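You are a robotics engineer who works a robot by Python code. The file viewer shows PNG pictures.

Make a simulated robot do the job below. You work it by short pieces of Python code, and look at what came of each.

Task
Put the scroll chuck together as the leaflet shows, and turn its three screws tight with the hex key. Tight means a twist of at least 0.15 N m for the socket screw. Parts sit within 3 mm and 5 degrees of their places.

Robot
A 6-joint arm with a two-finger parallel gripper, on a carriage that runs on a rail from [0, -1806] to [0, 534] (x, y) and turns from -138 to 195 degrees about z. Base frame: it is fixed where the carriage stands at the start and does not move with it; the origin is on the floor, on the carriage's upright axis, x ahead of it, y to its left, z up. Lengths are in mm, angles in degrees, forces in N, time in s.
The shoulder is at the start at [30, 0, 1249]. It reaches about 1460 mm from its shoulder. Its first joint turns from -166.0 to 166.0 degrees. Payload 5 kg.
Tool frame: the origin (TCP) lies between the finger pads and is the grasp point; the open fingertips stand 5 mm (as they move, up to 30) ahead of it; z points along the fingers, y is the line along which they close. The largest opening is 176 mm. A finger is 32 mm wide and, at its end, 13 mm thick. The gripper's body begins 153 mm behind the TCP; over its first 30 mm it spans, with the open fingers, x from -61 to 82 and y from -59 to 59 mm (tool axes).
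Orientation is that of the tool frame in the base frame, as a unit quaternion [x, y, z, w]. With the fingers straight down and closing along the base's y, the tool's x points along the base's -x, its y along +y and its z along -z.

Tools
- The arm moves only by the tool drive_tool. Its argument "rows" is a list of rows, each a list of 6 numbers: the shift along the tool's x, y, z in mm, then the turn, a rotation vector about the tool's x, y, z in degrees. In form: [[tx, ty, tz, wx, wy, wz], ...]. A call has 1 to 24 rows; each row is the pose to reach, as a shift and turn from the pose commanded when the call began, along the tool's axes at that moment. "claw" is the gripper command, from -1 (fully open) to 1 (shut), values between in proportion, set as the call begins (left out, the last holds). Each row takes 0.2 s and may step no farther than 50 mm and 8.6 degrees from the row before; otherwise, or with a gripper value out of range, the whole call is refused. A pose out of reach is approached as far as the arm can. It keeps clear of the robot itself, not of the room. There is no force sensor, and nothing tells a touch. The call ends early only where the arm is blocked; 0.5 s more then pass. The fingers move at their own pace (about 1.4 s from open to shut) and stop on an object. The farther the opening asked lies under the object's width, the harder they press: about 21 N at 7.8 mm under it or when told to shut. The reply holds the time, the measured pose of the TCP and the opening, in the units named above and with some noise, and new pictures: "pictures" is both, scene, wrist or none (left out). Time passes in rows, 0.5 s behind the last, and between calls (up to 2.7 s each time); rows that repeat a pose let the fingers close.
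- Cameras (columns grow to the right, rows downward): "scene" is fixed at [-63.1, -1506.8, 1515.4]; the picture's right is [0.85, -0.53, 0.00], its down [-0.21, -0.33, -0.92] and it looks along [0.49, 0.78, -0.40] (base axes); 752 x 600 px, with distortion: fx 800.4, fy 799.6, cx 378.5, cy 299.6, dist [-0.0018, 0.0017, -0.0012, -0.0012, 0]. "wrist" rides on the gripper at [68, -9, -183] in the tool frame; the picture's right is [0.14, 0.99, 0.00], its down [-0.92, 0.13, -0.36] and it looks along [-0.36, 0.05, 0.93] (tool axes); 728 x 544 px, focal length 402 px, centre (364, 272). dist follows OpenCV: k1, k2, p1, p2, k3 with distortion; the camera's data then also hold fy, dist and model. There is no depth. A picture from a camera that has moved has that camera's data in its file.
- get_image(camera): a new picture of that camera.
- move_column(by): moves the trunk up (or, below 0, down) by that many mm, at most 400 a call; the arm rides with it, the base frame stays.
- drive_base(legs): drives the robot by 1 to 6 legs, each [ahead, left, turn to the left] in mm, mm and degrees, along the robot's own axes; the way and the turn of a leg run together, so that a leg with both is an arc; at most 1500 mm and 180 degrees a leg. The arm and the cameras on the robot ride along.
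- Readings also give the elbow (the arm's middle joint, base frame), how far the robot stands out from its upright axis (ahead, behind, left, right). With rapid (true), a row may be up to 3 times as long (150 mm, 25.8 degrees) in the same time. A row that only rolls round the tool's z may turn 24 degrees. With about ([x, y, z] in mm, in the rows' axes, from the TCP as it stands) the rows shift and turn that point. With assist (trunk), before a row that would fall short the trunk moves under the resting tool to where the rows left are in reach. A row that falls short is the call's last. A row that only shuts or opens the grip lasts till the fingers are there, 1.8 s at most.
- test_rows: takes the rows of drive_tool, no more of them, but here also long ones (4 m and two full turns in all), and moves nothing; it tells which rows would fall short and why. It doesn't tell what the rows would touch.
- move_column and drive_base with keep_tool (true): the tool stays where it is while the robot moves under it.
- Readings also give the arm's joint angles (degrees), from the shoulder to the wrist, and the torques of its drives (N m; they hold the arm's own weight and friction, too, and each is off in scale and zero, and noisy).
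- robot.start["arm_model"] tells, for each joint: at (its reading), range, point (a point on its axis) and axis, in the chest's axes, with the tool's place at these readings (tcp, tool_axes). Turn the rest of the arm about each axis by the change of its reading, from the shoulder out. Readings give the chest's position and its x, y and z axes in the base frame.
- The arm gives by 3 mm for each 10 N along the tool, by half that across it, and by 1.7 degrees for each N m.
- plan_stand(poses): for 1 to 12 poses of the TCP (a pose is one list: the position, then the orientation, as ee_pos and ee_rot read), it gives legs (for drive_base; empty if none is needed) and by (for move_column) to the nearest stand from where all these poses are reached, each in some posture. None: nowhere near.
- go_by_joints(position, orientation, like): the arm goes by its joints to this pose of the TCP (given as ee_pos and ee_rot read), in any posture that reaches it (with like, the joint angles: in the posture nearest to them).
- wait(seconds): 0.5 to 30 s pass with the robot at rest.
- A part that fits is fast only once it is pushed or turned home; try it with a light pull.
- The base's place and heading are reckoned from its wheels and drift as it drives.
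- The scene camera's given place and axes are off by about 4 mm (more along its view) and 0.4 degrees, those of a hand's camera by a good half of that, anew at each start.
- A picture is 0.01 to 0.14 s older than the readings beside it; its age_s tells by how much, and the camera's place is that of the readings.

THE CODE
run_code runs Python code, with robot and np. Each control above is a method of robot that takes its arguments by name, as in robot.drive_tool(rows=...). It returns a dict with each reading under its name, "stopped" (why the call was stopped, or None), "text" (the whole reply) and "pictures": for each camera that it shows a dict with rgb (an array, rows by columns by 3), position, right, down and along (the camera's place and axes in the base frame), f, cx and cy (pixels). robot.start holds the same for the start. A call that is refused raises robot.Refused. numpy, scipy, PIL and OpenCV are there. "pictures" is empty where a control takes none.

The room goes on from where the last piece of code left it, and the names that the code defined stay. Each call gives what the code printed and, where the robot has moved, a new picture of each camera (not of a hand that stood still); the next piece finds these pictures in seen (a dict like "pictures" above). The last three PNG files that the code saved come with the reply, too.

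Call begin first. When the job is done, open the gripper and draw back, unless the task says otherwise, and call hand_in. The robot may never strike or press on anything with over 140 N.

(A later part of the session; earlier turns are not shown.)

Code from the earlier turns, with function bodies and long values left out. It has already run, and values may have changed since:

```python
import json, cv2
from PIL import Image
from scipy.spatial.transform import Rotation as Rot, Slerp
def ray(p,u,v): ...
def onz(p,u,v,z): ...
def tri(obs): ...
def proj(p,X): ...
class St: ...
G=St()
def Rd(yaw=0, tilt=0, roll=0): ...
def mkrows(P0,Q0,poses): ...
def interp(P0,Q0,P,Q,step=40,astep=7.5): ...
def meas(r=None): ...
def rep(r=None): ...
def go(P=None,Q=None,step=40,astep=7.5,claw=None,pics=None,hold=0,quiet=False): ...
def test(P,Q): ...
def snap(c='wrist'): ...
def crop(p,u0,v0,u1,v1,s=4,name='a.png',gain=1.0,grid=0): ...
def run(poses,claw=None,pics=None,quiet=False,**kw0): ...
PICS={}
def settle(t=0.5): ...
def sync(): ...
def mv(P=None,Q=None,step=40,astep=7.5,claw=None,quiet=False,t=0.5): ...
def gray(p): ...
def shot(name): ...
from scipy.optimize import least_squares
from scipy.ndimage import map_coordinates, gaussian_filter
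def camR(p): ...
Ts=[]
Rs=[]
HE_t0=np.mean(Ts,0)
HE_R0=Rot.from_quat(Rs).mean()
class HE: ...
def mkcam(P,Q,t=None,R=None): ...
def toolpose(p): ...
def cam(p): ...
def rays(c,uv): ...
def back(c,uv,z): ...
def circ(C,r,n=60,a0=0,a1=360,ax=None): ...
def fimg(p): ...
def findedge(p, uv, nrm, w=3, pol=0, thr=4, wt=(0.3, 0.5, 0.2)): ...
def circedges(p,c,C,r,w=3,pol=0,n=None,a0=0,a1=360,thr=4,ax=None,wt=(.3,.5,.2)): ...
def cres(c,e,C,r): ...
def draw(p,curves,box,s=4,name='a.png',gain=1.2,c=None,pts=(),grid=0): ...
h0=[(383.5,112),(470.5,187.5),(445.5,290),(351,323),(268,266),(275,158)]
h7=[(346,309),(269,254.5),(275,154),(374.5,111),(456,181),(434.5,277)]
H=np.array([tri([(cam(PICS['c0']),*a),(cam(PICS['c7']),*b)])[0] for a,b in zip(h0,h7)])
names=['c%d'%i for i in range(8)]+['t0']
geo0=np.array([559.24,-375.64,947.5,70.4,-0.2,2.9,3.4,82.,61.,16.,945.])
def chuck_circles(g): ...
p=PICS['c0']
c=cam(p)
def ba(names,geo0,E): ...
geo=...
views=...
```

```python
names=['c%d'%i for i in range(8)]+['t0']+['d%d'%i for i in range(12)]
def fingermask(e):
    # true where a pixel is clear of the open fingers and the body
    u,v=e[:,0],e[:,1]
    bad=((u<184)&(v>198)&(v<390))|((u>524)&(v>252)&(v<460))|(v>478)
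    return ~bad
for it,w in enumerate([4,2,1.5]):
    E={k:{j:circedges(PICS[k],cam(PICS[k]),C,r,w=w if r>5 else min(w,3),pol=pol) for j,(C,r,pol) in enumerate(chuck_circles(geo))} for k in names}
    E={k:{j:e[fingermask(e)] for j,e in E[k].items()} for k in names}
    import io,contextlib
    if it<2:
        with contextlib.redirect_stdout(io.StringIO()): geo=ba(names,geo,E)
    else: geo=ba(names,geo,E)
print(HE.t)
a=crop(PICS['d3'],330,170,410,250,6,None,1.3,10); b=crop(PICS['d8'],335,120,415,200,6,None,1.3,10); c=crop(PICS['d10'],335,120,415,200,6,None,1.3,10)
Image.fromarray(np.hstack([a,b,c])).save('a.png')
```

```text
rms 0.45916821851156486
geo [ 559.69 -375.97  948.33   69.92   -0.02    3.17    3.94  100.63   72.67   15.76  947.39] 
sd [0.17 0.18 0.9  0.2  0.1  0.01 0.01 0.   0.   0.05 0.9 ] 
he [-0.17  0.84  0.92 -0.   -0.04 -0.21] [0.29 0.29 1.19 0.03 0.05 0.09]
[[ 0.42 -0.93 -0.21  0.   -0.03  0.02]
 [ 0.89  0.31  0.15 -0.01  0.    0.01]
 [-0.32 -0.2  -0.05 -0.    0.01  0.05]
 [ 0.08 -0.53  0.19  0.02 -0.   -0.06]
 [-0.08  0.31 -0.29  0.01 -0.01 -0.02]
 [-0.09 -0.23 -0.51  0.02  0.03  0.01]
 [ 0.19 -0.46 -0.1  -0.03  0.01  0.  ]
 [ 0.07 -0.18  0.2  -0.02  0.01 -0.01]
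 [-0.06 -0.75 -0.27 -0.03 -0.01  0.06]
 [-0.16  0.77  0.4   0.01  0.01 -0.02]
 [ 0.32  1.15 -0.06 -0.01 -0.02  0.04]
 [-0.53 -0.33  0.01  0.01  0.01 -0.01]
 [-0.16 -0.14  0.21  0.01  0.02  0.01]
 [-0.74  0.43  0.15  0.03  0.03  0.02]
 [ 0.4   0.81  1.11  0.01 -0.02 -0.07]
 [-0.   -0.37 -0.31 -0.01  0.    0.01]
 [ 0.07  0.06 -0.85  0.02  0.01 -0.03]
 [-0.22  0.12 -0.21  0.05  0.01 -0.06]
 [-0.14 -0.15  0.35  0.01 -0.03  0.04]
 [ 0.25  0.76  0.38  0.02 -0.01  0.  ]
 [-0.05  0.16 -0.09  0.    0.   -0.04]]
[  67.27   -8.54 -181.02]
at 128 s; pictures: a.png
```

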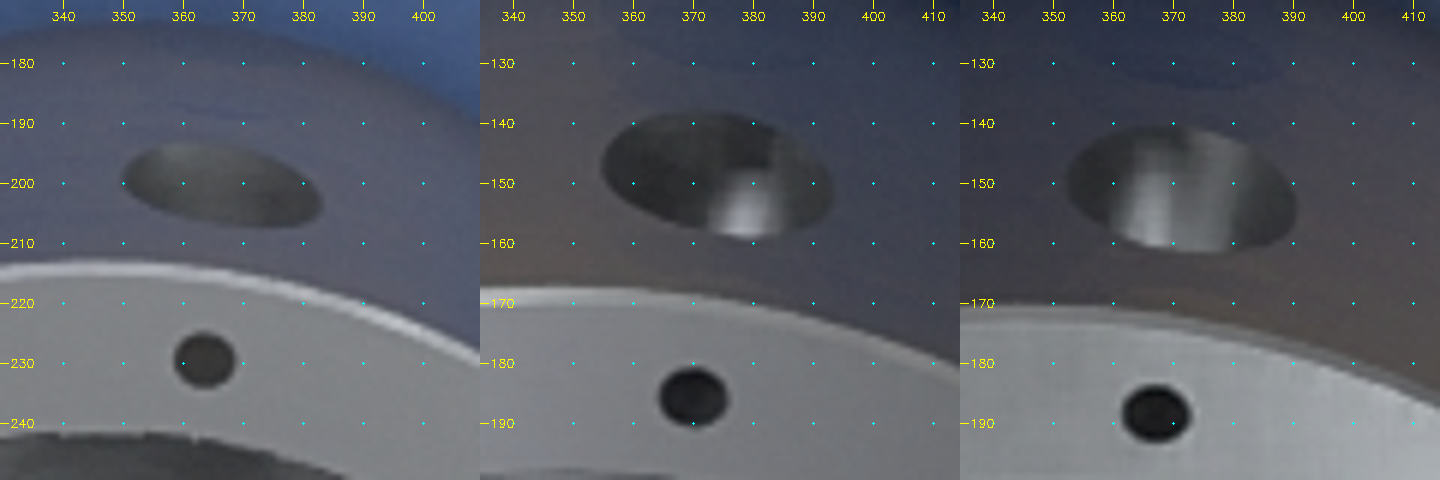

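```python
CC=geo[:3].copy(); geo[7]=80; geo[8]=60
def oncyl(c,uv,R,far=False):
    d=rays(c,uv); o=c['position'][:2]-CC[:2]
    a=(d[:,:2]**2).sum(1); b=d[:,:2]@o; cc=o@o-R*R
    t=(-b+(1 if far else -1)*np.sqrt(b*b-a*cc))/a
    return c['position']+d*t[:,None]
def borecurve(ang,z,r,R=80,n=60):
    t=np.linspace(0,2*np.pi,n,endpoint=False); s=r*np.cos(t); a=np.radians(ang)
    er=np.array([np.cos(a),np.sin(a),0]); et=np.array([-np.sin(a),np.cos(a),0])
    return np.array([CC[0],CC[1],z])+np.outer(np.sqrt(R*R-s*s),er)+np.outer(s,et)+np.outer(r*np.sin(t),[0,0,1])
def curveedges(p,c,X,w=3,pol=0,thr=3,closed=True,wt=(.3,.5,.2)):
    uv=proj(c,X); t=np.roll(uv,-1,0)-np.roll(uv,1,0) if closed else np.gradient(uv,axis=0)
    nr=np.stack([t[:,1],-t[:,0]],1); nr/=np.linalg.norm(nr,axis=1)[:,None]
    if closed: nr*=np.sign((nr*(uv-uv.mean(0))).sum())
    e,ok=findedge(p,uv,nr,w,pol,thr,wt); return e[ok]
ims=[]
for k,ang,uv,box in [('d3',180,(366.5,200.3),(330,170,410,250)),('d8',60,(374,148.5),(335,120,415,200)),('d10',-60,(371.5,151),(335,120,415,200))]:
    p=PICS[k];c=cam(p); z=oncyl(c,uv,80)[0,2]; r=11; s0=0
    a=np.radians(ang); et=np.array([-np.sin(a),np.cos(a),0])
    for it in range(3):
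        e=curveedges(p,c,borecurve(ang,z,r),w=2); X=oncyl(c,e,80); s=(X-CC)@et
        so=least_squares(lambda x:np.hypot(s-x[0],X[:,2]-x[1])-x[2],[0,z,r],loss='soft_l1',f_scale=.2); s0,z,r=so.x
    print(k,so.x,np.std(so.fun))
    ims.append(draw(p,[borecurve(ang,z,r),circ(CC-[0,0,1],80,400)],box,6,None,1.3))
Image.fromarray(np.hstack(ims)).save('a.png')
a=crop(PICS['p0'],220,110,490,310,5,'b.png',1.6,20)
a=crop(PICS['s0'],270,90,460,280,5,'c.png',1.6,20)
```

```text
d3 [  0.02 925.13  11.17] 0.15928890183403085
d8 [ -0.01 925.21  11.21] 0.12231988290930244
d10 [ -0.07 925.13  11.25] 0.13521452631040207
at 128 s; pictures: a.png, b.png, c.png
```

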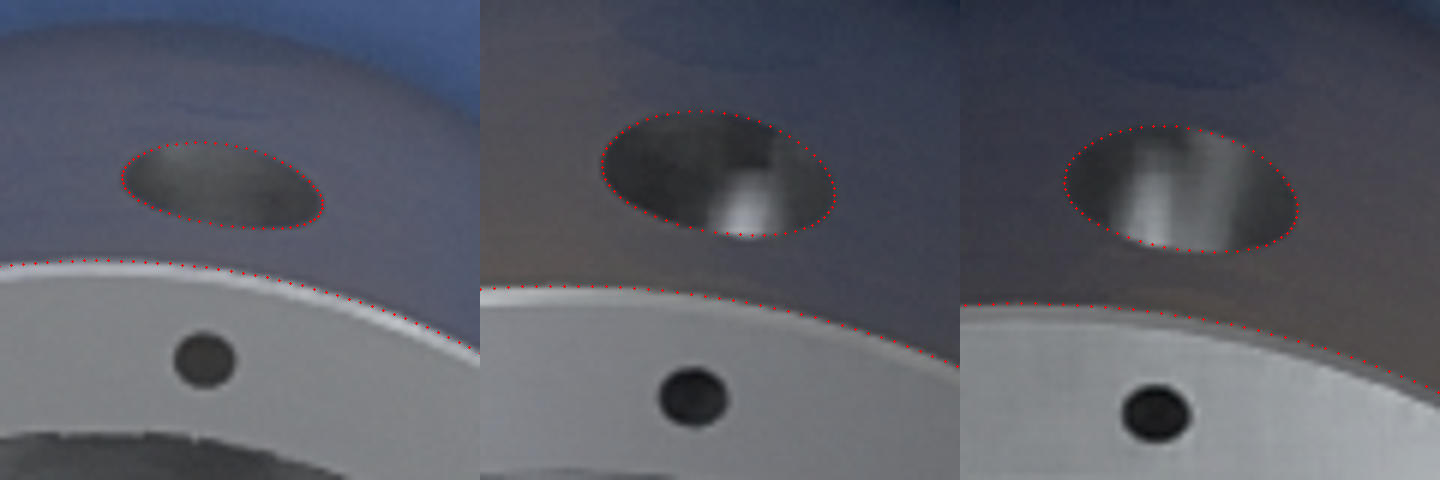

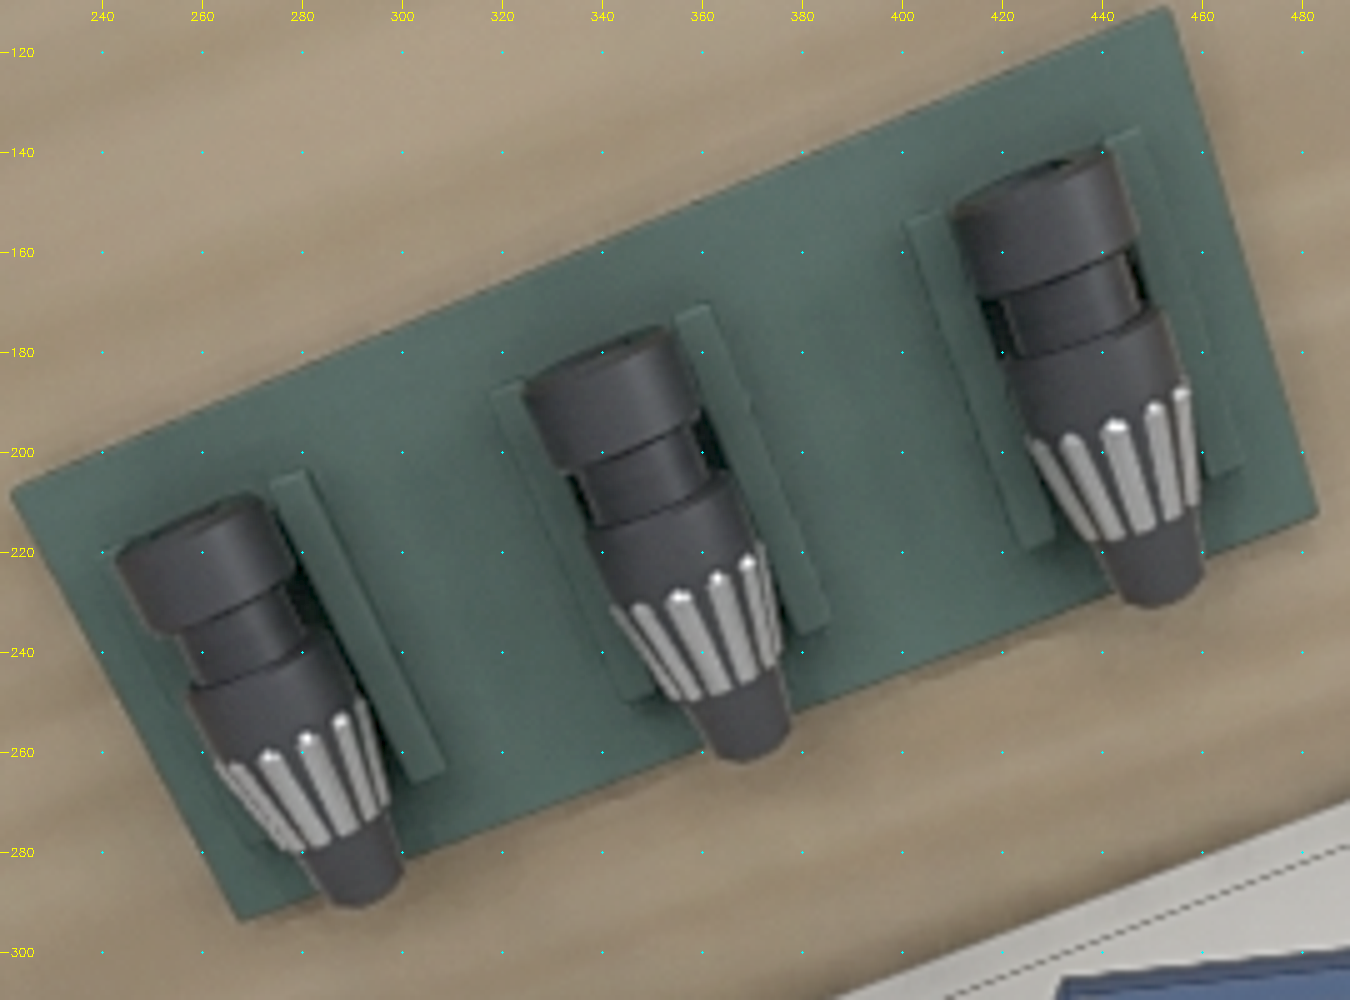

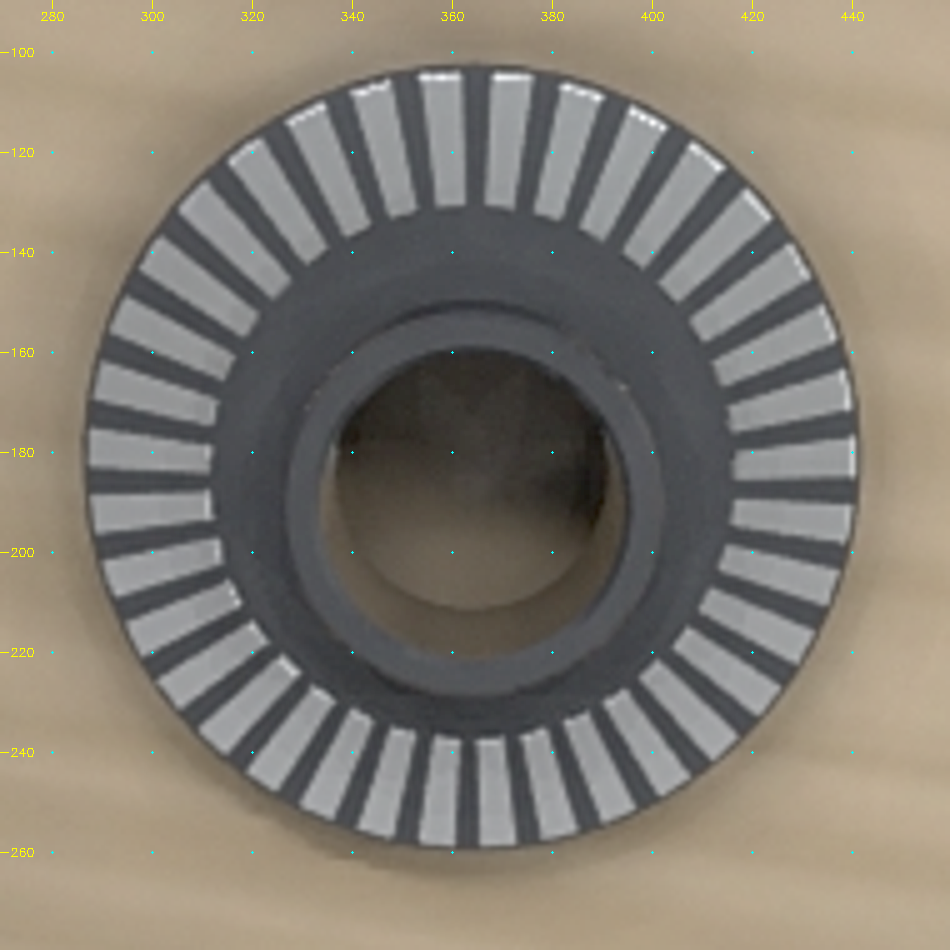

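```python
def fitcirc(names,C,r,pol=0,ws=(3,2,1.5),fixz=False,fixr=False,thr=3,arcs=None,v=True,wt=(.3,.5,.2),mask=True):
    C=np.array(C,float)
    for w in ws:
        E=[]
        for k in names:
            p=PICS[k]; c=cam(p); a0,a1=(0,360)
            if arcs=='far' or arcs=='near':
                m=np.degrees(np.arctan2(*(C-c['position'])[1::-1]))+(180 if arcs=='near' else 0); a0,a1=m-85,m+85
            e=circedges(p,c,C,r,w=w,pol=pol,thr=thr,a0=a0,a1=a1,wt=wt)
            if len(e) and mask and p['gap']>170: e=e[fingermask(e)]
            if len(e): E.append((c,e))
        def f(x):
            return np.concatenate([cres(c,e,[x[0],x[1],C[2] if fixz else x[2]],r if fixr else x[3]) for c,e in E]+[[1e-3*(x[2]-C[2]),1e-3*(x[3]-r)]])
        s=least_squares(f,np.r_[C,r],loss='soft_l1',f_scale=.3)
        C=np.array([s.x[0],s.x[1],C[2] if fixz else s.x[2]]); r=r if fixr else s.x[3]
    if v: print('C',C,'r',round(r,2),'mad',np.median(np.abs(s.fun)).round(2),len(s.fun))
    return C,r
X,_=tri([(cam(PICS['s0']),364.5,190.5),(cam(PICS['d3']),660,227),(cam(PICS['d4']),626,224)]); print(X,_)
ns=['s0','d3','d4','c2','d11','t0']
Ch,rh=fitcirc(ns,X,21.5,pol=1,ws=(4,2,1.5),thr=2)
Cd,rd=fitcirc(ns,[Ch[0],Ch[1],877],58,pol=1,arcs='far',ws=(5,3,1.5))
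# bench height from base plate / rack corners
for n,a,b in [('rack1',(222,208.5),(964-728,168)),('rack2',(453,111),(1217.5-728,238)),('rack3',(483,212.5),(1150.5-728,306.5))]:
    print(n,tri([(cam(PICS['p0']),*a),(cam(PICS['p1']),*b)]))
ims=[]
for k in ['s0','d3','d4']:
    u,v=proj(cam(PICS[k]),Ch)
    ims.append(draw(PICS[k],[circ(Ch,rh),circ(Ch,27),circ(Cd,rd,120),circ([Cd[0],Cd[1],865],rd,120)],(u-120,v-110,u+120,v+110),2,None,1.6))
Image.fromarray(np.hstack(ims)).save('a.png')
```

```text
[ 480.78 -151.91  894.6 ] [0.97, 1.05, 1.88]
C [ 481.25 -152.13  894.56] r 21.59 mad 0.37 399
C [ 481.67 -153.15  873.34] r 58.74 mad 0.37 316
rack1 (array([ 622.62, -177.23, 1013.48]), [24.46, 24.46])
rack2 (array([614.7 , -52.66, 867.66]), [0.28, 0.28])
rack3 (array([686.55, -51.6 , 861.41]), [0.12, 0.12])
at 128 s; pictures: a.png
```

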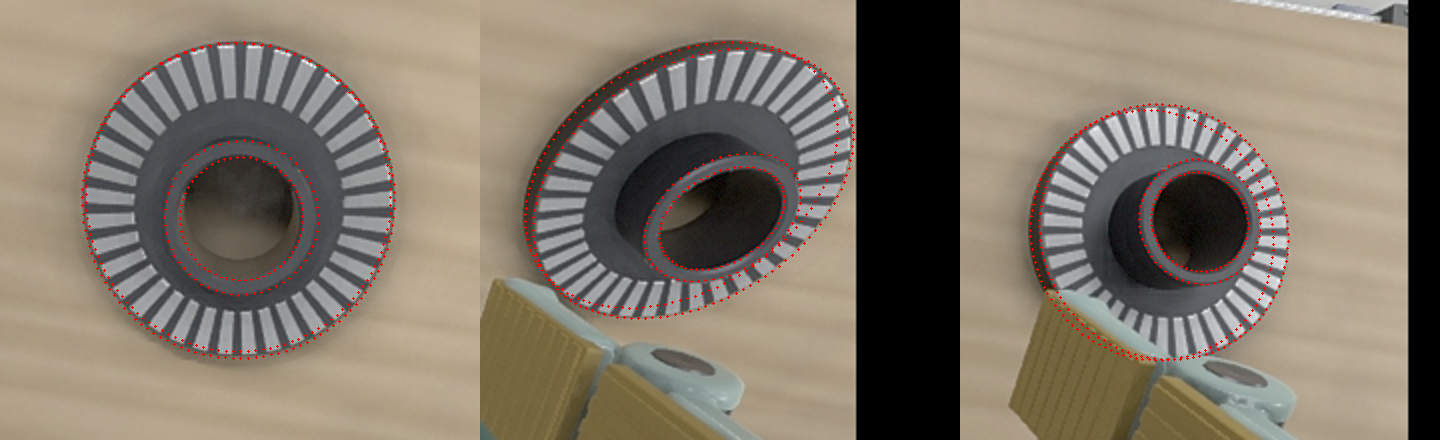

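```python
mv([480,-620,1080],Rd(58),quiet=True)
mv([380,-900,1120],Rd(58))
FS={}
for cl in [-1,-0.5,0,0.3,0.6,0.8,0.9,1.0]:
    go(claw=cl,hold=4,quiet=True); settle(0.8)
    p=shot('f%g'%cl); FS[cl]=(snap('scene'),G.last['finger_gap'],meas())
    print(cl,G.last['finger_gap'])
u,v=proj(FS[0][0],G.P); print(u,v)
Image.fromarray(np.hstack([crop(FS[c][0],u-110,v-170,u+110,v+50,2,None,1.3) for c in(-1,0.3,1.0)])).save('a.png')
Image.fromarray(np.vstack([np.hstack([crop(PICS['f%g'%c],244,190,484,400,3,None,1.3,20) for c in cs]) for cs in [(0.3,0.6),(0.9,1.0)]])).save('b.png')
```

```text
t 132.9 pos [ 378.5 -900.7 1118.7] err [-1.5 -0.7 -1.3] rerr [ 0.21 -0.14  0.15] gap 175.6 stop None
-1 175.6
-0.5 132.4
0 88.0
0.3 62.2
0.6 34.7
0.8 18.2
0.9 8.1
1.0 0.0
426.5411791213696 362.17471630700555
at 151 s; pictures: scene, wrist, a.png, b.png
```

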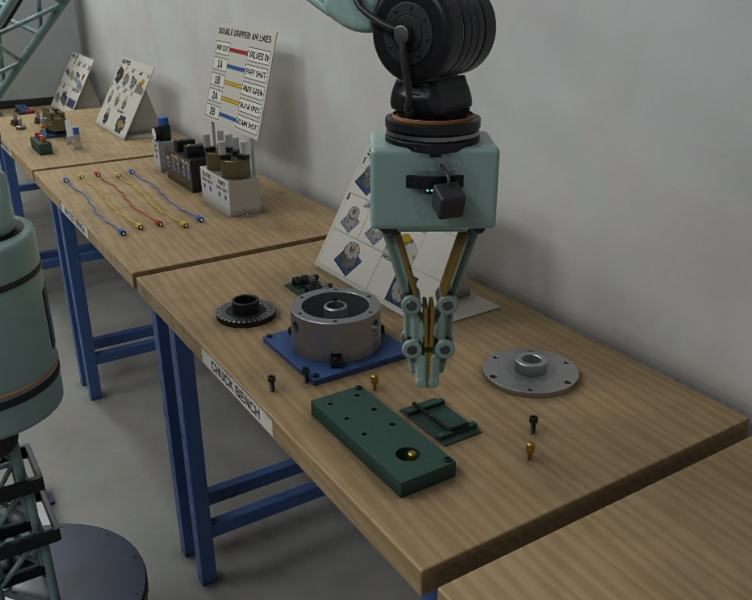

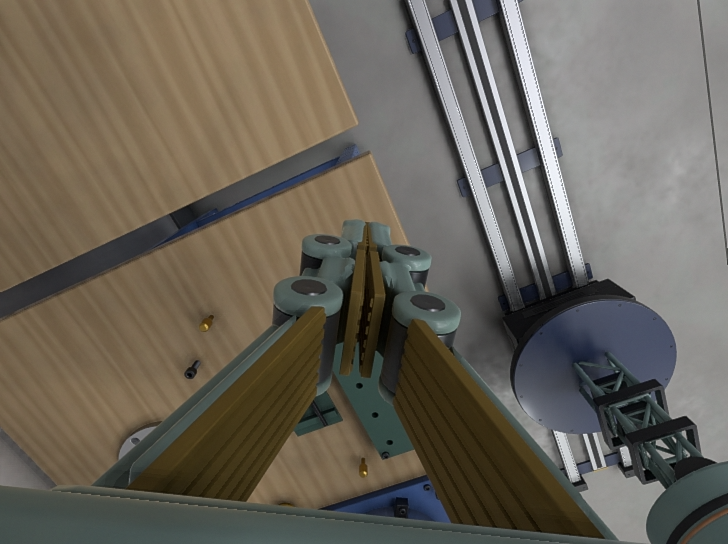

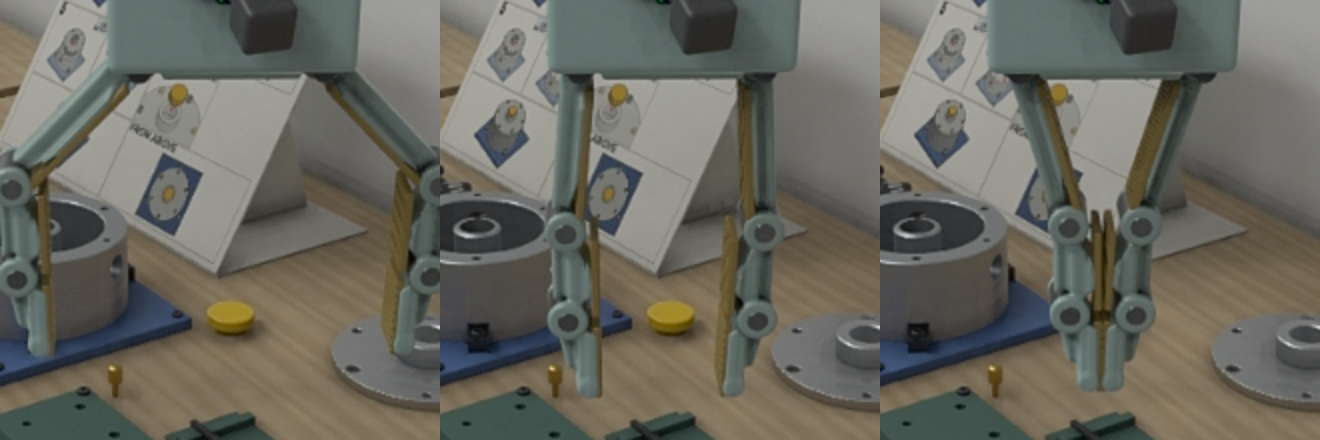

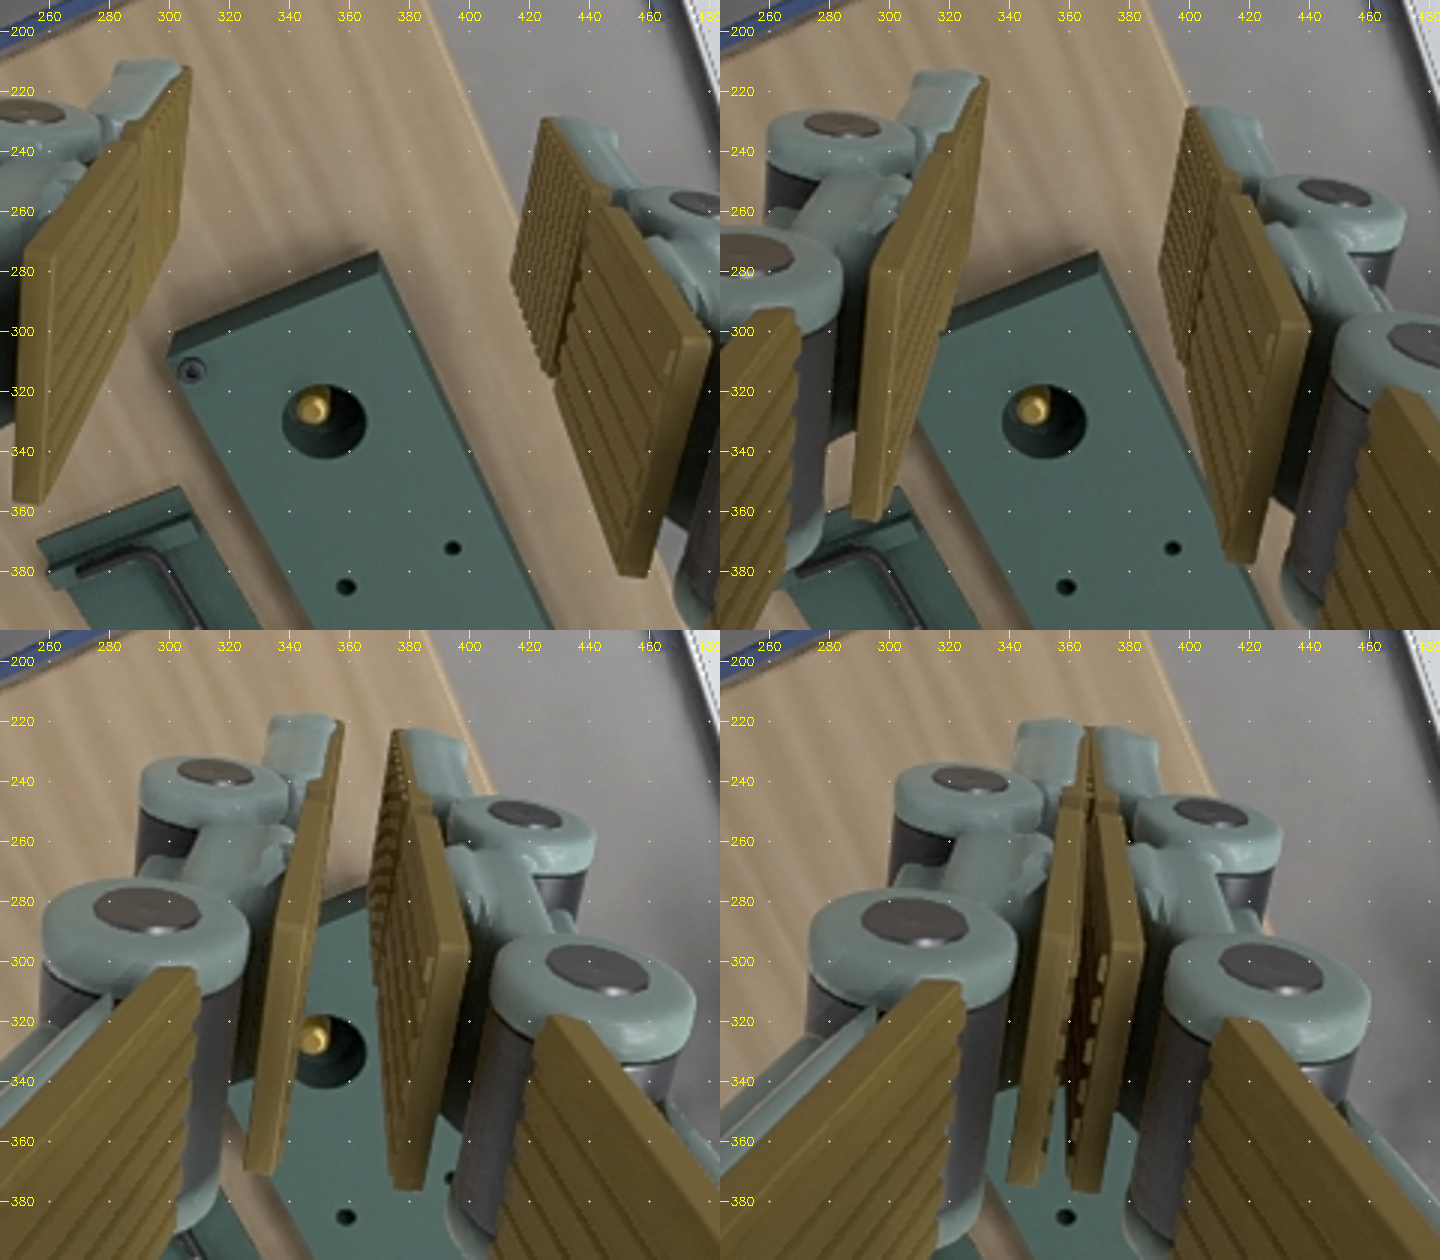

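```python
TC=mkcam(np.zeros(3),Rot.identity())
def onplane(c,uv,n,d):
    r=rays(c,uv); n=np.array(n,float); return c['position']+r*((d-c['position']@n)/(r@n))[:,None]
for g,pts in [(176,[(179.5,207),(179,268),(546,259),(529,314)]),(61.6,[(307.5,211.5),(303,268),(424,229),(413.5,283)]),(35.2,[(333.5,215),(328,271),(399.5,225.5),(390,280)]),(8.8,[(358,220),None,(374,223),None]),(0,[(366.5,222),None,None,None])]:
    out=[]
    for uv,x in zip(pts,(16,-16,16,-16)):
        if uv: out.append(onplane(TC,uv,[1,0,0],x)[0])
    print(g,*out)
    if len(out)==4:
        print('   by y:',*[onplane(TC,uv,[0,1,0],y)[0] for uv,y in zip(pts,(-g/2,-g/2,g/2,g/2))])
ims=[]
for cl in(-1,0.3,1.0):
    S,g,(P,Q)=FS[cl]
    X=[P+Q.apply([x,s*(g/2+o),z]) for s in(1,-1) for o in (0,13) for z in (0,10,20,30) for x in (16,)]
    ims.append(draw(S,[np.array(X)],(u-120,v-90,u+120,v+50),4,None,1.3,c=S))
Image.fromarray(np.vstack(ims)).save('a.png')
```

```text
176 [ 16.   -87.54   2.66] [-16.   -89.86   5.81] [16.   86.65  0.66] [-16.    89.83   5.79]
   by y: [ 15.7  -88.     3.72] [-14.1  -88.     1.54] [15.27 88.    3.24] [-14.45  88.     2.32]
61.6 [ 16.   -31.6   28.37] [-16.   -31.11  27.85] [16.   30.73 25.87] [-16.    31.31  27.45]
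   by y: [ 17.79 -30.8   21.07] [-14.85 -30.8   24.96] [15.91 30.8  26.24] [-14.94  30.8   24.81]
35.2 [ 16.   -17.79  28.71] [-16.   -17.17  28.35] [16.   17.55 26.01] [-16.    17.89  27.25]
   by y: [ 17.08 -17.6   24.31] [-20.13 -17.6   38.74] [15.91 17.6  26.38] [-15.09  17.6   24.98]
8.8 [16.   -4.61 25.32] [16.    3.85 23.71]
0 [16.   -0.11 23.6 ]
at 151 s; pictures: a.png
```

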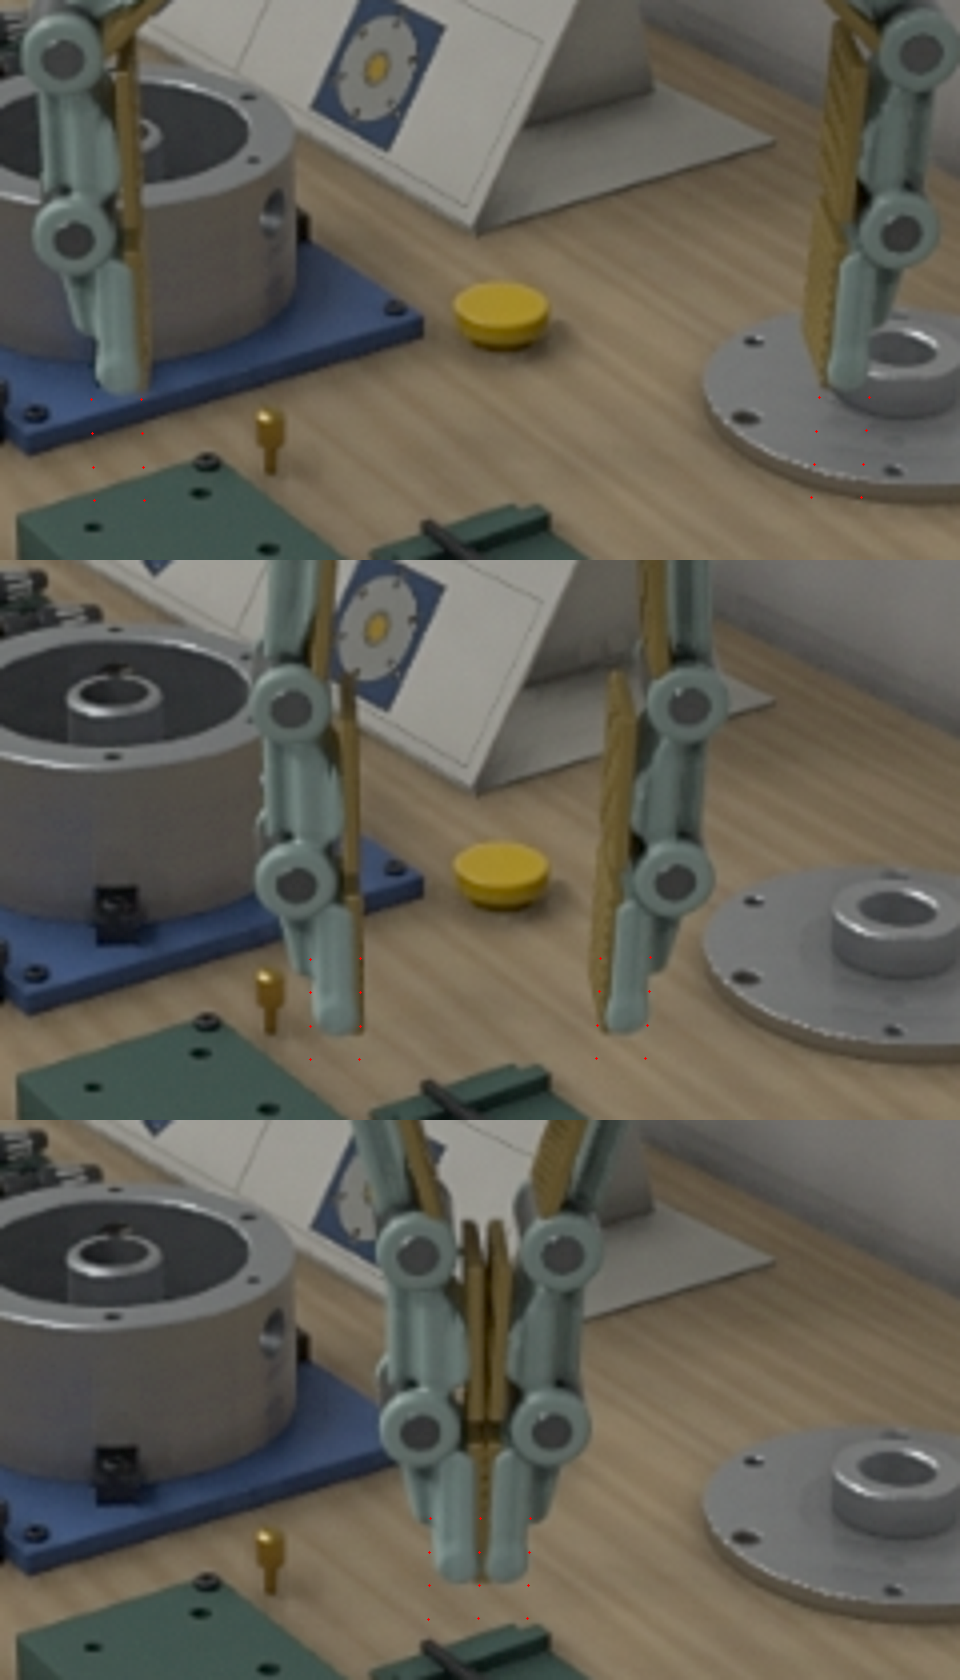

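```python
def tipz(g): return 29-86+np.sqrt(86**2-((g-54)/2)**2)
def cl(g): return float(np.clip(1-g/88,-1,1))
def grip(g,t=0.8):
    go(claw=cl(g),hold=0,quiet=True); settle(t); print('gap',G.last['finger_gap'])
mv([500,-600,1100],Rd(0),claw=cl(76),quiet=True)
mv([481.3,-152.3,1050],Rd(0),quiet=True)
mv([481.3,-152.3,940],Rd(0),step=25)
p=shot('s1'); print(G.last['joint angles'])
Ch1,rh1=fitcirc(['s1'],Ch,rh,pol=1,fixz=True,thr=2)
Cd1,rd1=fitcirc(['s1'],Cd,rd,pol=1,fixz=True,thr=6)
draw(p,[circ(Ch1,rh1),circ(Ch1,26.5),circ(Cd1,rd1,120)],(240,130,490,360),4,gain=1.5);
```

```text
t 159.3 pos [ 479.5 -152.1  942.6] err [-1.8  0.2  2.6] rerr [0.11 0.11 0.  ] gap 75.9 stop None
[18.7, 36.5, 0.0, 142.5, 1.2, 1.1, -19.9]
C [ 481.04 -152.17  894.56] r 21.85 mad 0.34 71
C [ 481.01 -152.86  873.34] r 58.86 mad 0.19 64
at 159 s; pictures: scene, wrist, a.png
```

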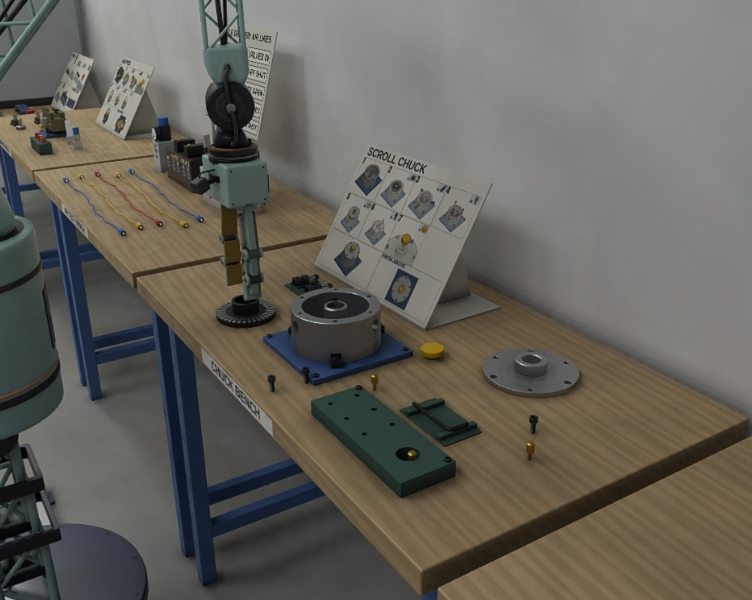

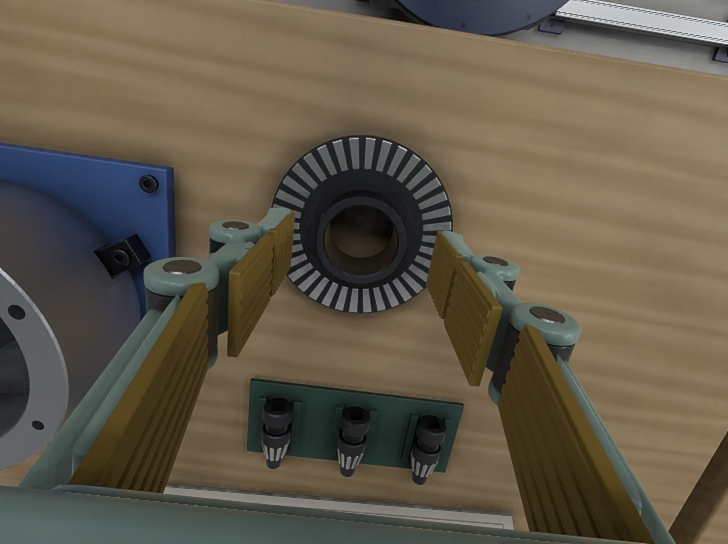

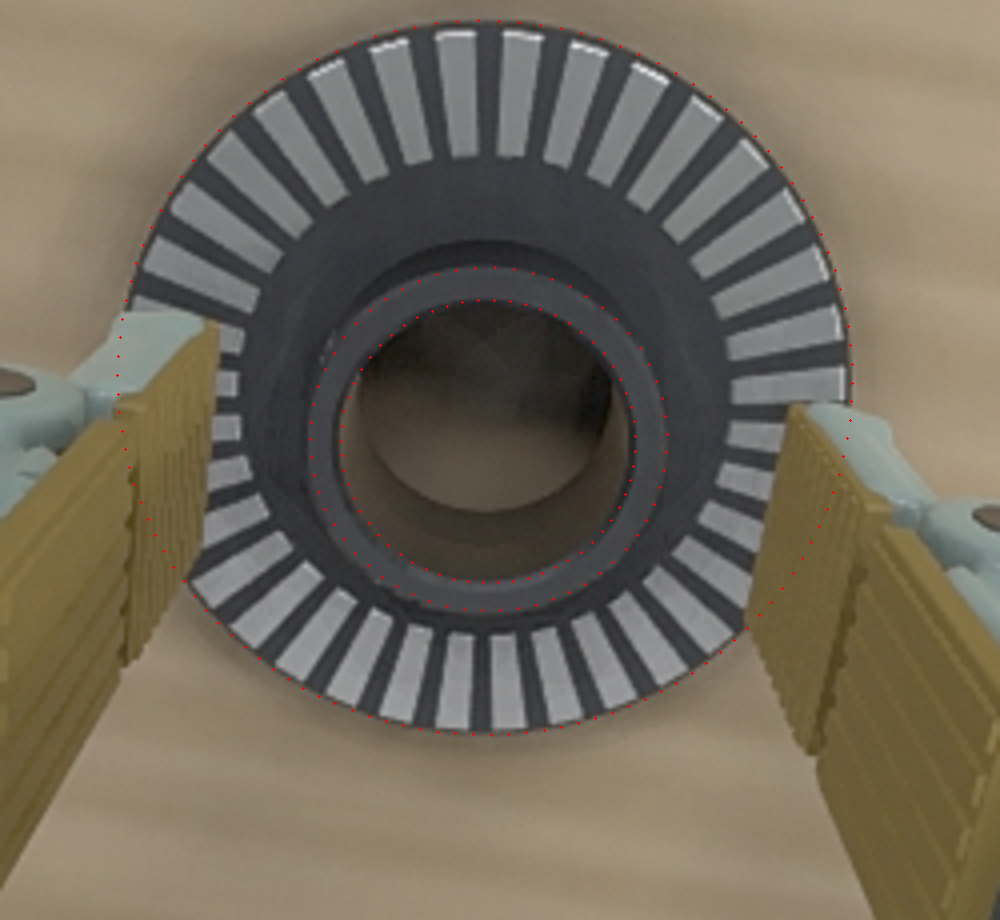

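```python
mv([490,-170,1120],Rd(0))
r=robot.move_column(by=-130); G.last=r; print(r['text'])
settle(); print(meas()[0]-G.P)
G.P=G.P+np.array([0,0,-130.]); rep()
mv([481.3,-152.5,945],Rd(0),step=25); print(G.last['joint angles'],G.last['chest position'])
p=shot('s2')
Cd1,rd1=fitcirc(['s2'],Cd,rd,pol=1,fixz=True,thr=6)
```

```text
t 161.2 pos [ 489.  -171.5 1120.8] err [-1.  -1.5  0.8] rerr [0.11 0.11 0.  ] gap 75.9 stop None
clock: 163.3
ee_pos: [488.0, -171.5, 991.0]
ee_rot: [0.0, 1.0, 0.001, -0.001]
finger_gap: 75.9
joint angles: [20.5, 17.6, 0.0, 135.9, 0.1, 26.6, -20.6]
joint torques: [-0.22, -37.84, 2.28, -15.2, 0.24, 0.34, -0.37]
elbow: [255.5, -85.0, 1727.1]
trunk travel left (down, up): [-86.0, 264.0]
robot x, y, heading: [-2.1, -0.5, -0.3]
stands out: [557.0, 247.0, 764.0, 2036.0]
chest position: [1.2, 0.2, 1119.7]
chest axes: [[1.0, 0.0, -0.0001], [0.0, 1.0, 0.0], [0.0001, 0.0, 1.0]]
[  -2.2   -1.4 -129.2]
t 163.8 pos [ 487.8 -171.4  990.8] err [-2.2 -1.4  0.8] rerr [0.11 0.11 0.  ] gap 75.9 stop None
t 165.2 pos [ 479.6 -152.1  946. ] err [-1.7  0.4  1. ] rerr [0.11 0.11 0.  ] gap 75.9 stop None
[18.9, 21.4, 0.0, 139.5, 0.1, 19.2, -19.1] [1.1, 0.2, 1119.5]
C [ 481.6  -151.94  873.34] r 58.78 mad 0.19 63
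at 165 s; pictures: scene, wrist
```

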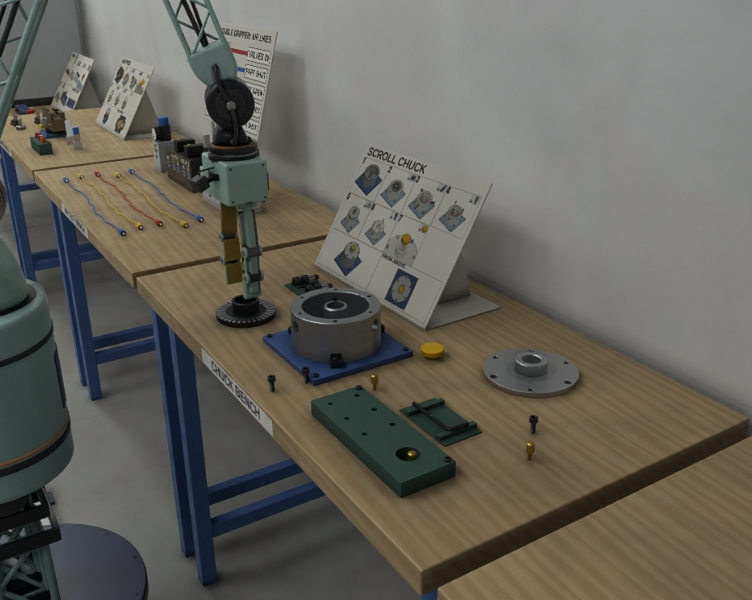

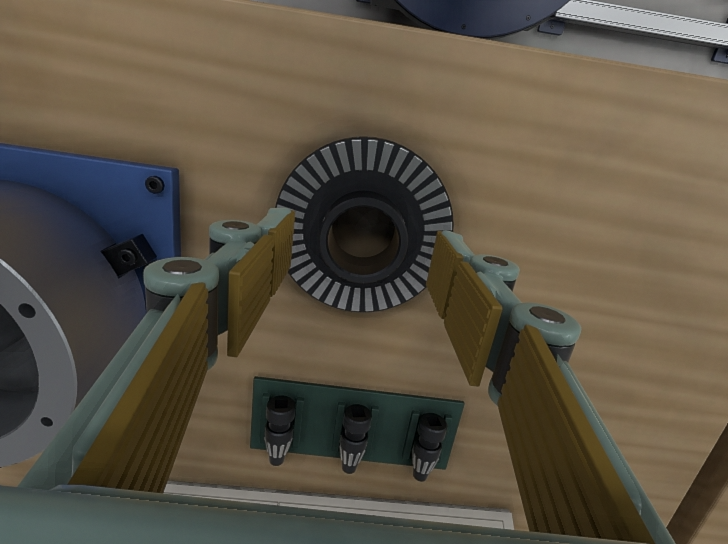

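```python
mv([482.3,-152.2,907],step=10); print(G.last['joint torques'])
grip(40,1.0); print(G.last['joint torques'])
p=shot('s3')
mv(G.P+[0,0,25],step=5); print(G.last['joint torques'])
p=shot('s4')
Image.fromarray(np.hstack([crop(PICS[k],240,140,490,380,3,None,1.5) for k in('s3','s4')])).save('a.png')
```

```text
t 166.9 pos [ 479.2 -154.9  909.6] err [-3.1 -2.7  2.6] rerr [0.11 0.11 0.  ] gap 75.9 stop None
[-0.71, -41.85, 2.32, -10.0, 0.42, 0.18, -0.46]
gap 53.7
[-0.9, -42.71, 1.75, -10.38, -0.11, 0.06, 0.05]
t 170.6 pos [ 480.2 -152.4  933.1] err [-2.1 -0.2  1.1] rerr [0.11 0.11 0.  ] gap 53.7 stop None
[-0.94, -46.19, 1.3, -13.81, 0.36, 0.18, -0.44]
at 171 s; pictures: scene, wrist, a.png
```

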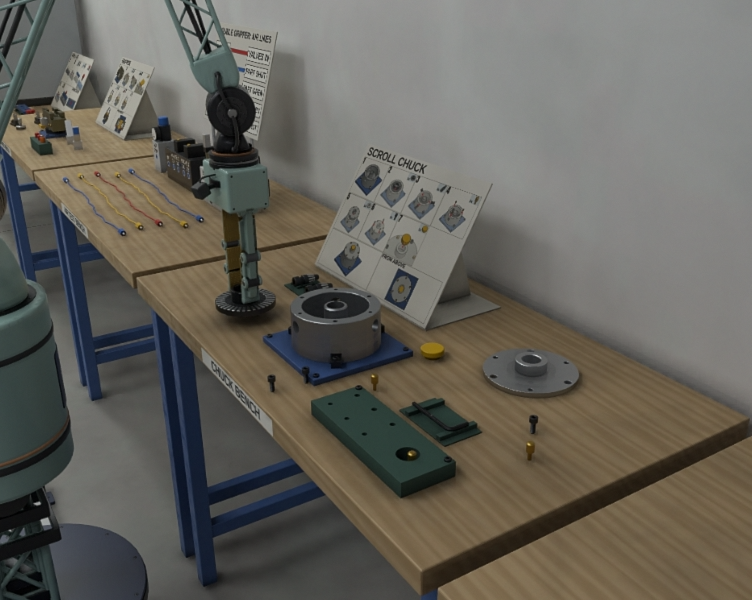

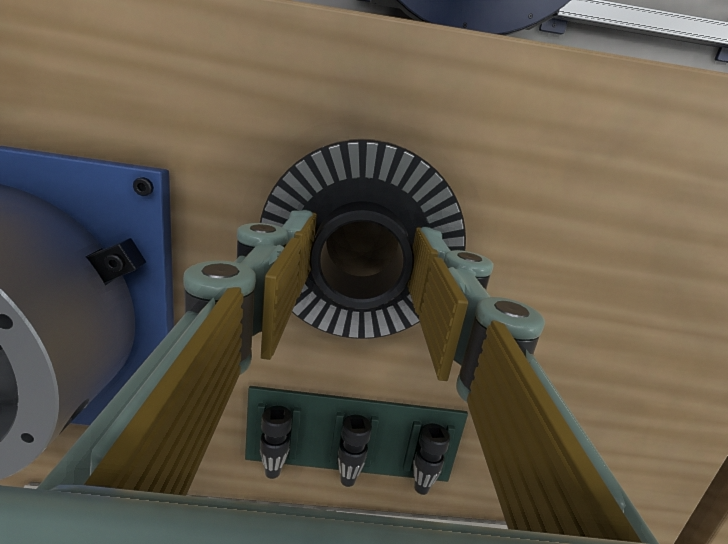

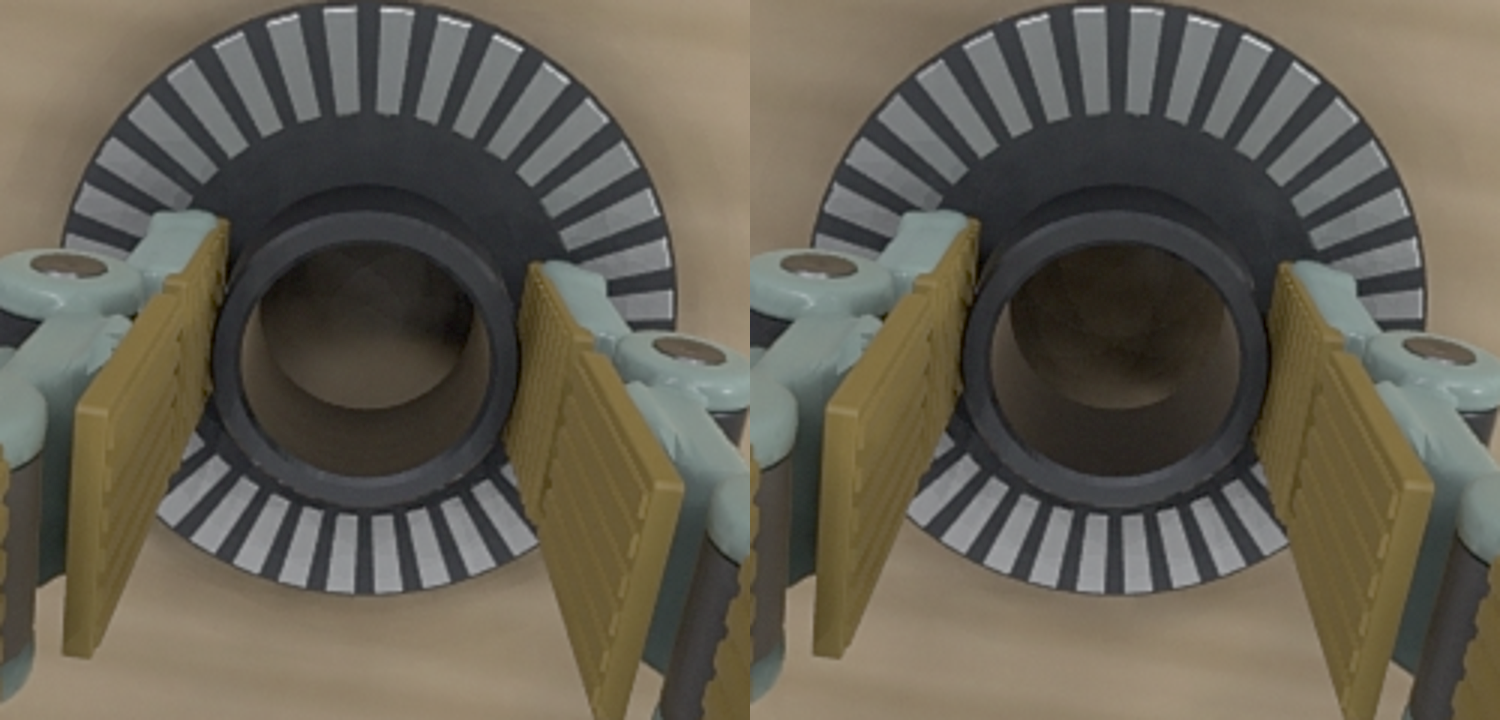

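```python
def fit1(p,c,C,r,pol=0,ws=(4,2,1.5),fixz=True,fixr=False,thr=3,arcs=((0,360),),v=True,wt=(.3,.5,.2)):
    C=np.array(C,float)
    for w in ws:
        e=np.vstack([circedges(p,c,C,r,w=w,pol=pol,thr=thr,a0=a0,a1=a1,wt=wt) for a0,a1 in arcs])
        f=lambda x: np.r_[cres(c,e,[x[0],x[1],C[2] if fixz else x[2]],r if fixr else x[3]),1e-3*(x[2]-C[2]),1e-3*(x[3]-r)]
        s=least_squares(f,np.r_[C,r],loss='cauchy',f_scale=.3)
        C=np.array([s.x[0],s.x[1],C[2] if fixz else s.x[2]]); r=r if fixr else s.x[3]
    if v: print('C',C,'r',round(r,2),'mad',np.median(np.abs(s.fun)).round(2),len(e))
    return C,r
HOLES=[(np.array([CC[0]+69.92*np.cos(np.radians(60*k)),CC[1]+69.92*np.sin(np.radians(60*k)),CC[2]]),3.94 if k%2==0 else 3.17,1,0,360) for k in range(6)]
def locate(p,feats=None,v=True,ws=(3,2,1.2),show=None,sp=0.8,sr=0.08):
    feats=feats or HOLES
    P0,Q0=toolpose(p); d=np.zeros(6)
    for w in ws:
        c=mkcam(P0+d[:3],Rot.from_rotvec(d[3:],degrees=True)*Q0); E=[]
        for C,r,pol,a0,a1 in feats:
            e=circedges(p,c,C,r,w=w,pol=pol,thr=5,a0=a0,a1=a1)
            if len(e)<10: continue
            if r<8:   # a small hole counts only where a round rim is really seen
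                X=back(c,e,C[2]); s=least_squares(lambda x:np.hypot(X[:,0]-x[0],X[:,1]-x[1])-r,C[:2],loss='cauchy',f_scale=.15)
                good=np.abs(s.fun)<0.25
                if good.sum()<13: continue
                e=e[good]
            E.append((e,C,r))
        if not E: print('locate: nothing seen'); return P0,Q0
        def f(d):
            c=mkcam(P0+d[:3],Rot.from_rotvec(d[3:],degrees=True)*Q0)
            return np.concatenate([cres(c,e,C,r)/0.3 for e,C,r in E])
        def fr(d):
            r=f(d); r=np.sign(r)*np.sqrt(np.log1p(r*r))
            return np.r_[r,d[:3]/sp,d[3:]/sr]
        s=least_squares(fr,d); d=s.x
    sd=np.sqrt(np.diag(np.linalg.inv(s.jac.T@s.jac)))
    p['Pf']=P0+d[:3]; p['Qf']=Rot.from_rotvec(d[3:],degrees=True)*Q0
    if v: print('loc',p['Pf'],'d',d,'sd',sd[:3],'n',len(E),'mad',round(np.median(np.abs(f(d)))*.3,2),'vs cmd',p['Pf']-p['Pc'],(p['Qf']*p['Qc'].inv()).as_rotvec(degrees=True))
    return p['Pf'],p['Qf']
p=PICS['s4']
Ct,rt=fit1(p,TC,[0,0,36],58.8,pol=1,fixz=False,fixr=True,arcs=((-65,65),(150,210)),thr=6)
Ct2,rt2=fit1(p,TC,[0,0,Ct[2]-21.2],21.7,pol=0,thr=2)
mv([490,-165,1030]); mv([560,-376,1020]); p=shot('s5'); locate(p)
Ct,rt=fit1(p,TC,Ct,58.8,pol=1,fixz=False,fixr=True,arcs=((-65,65),(150,210)),thr=6)
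draw(p,[circ(C,r) for C,r,*_ in HOLES]+[p['Pf']+p['Qf'].apply(circ(Ct,rt,120))],(200,70,530,370),4,gain=1.3);
```

```text
C [-2.62 -0.23 36.17] r 58.8 mad 0.3 168
C [-2.41 -0.08 14.97] r 21.74 mad 0.3 84
t 172.1 pos [ 486.9 -166.2 1030.5] err [-3.1 -1.2  0.5] rerr [0.11 0.23 0.  ] gap 53.7 stop None
t 174.3 pos [ 558.9 -377.8 1021.9] err [-1.1 -1.8  1.9] rerr [0.   0.11 0.  ] gap 53.7 stop None
loc [ 558.17 -377.88 1021.59] d [-0.34 -0.   -0.29 -0.    0.    0.04] sd [0.12 0.13 0.2 ] n 2 mad 0.12 vs cmd [-1.83 -1.88  1.59] [ 0.04  0.16 -0.  ]
C [-3.14 -0.21 35.97] r 58.8 mad 0.21 122
at 174 s; pictures: scene, wrist, a.png
```

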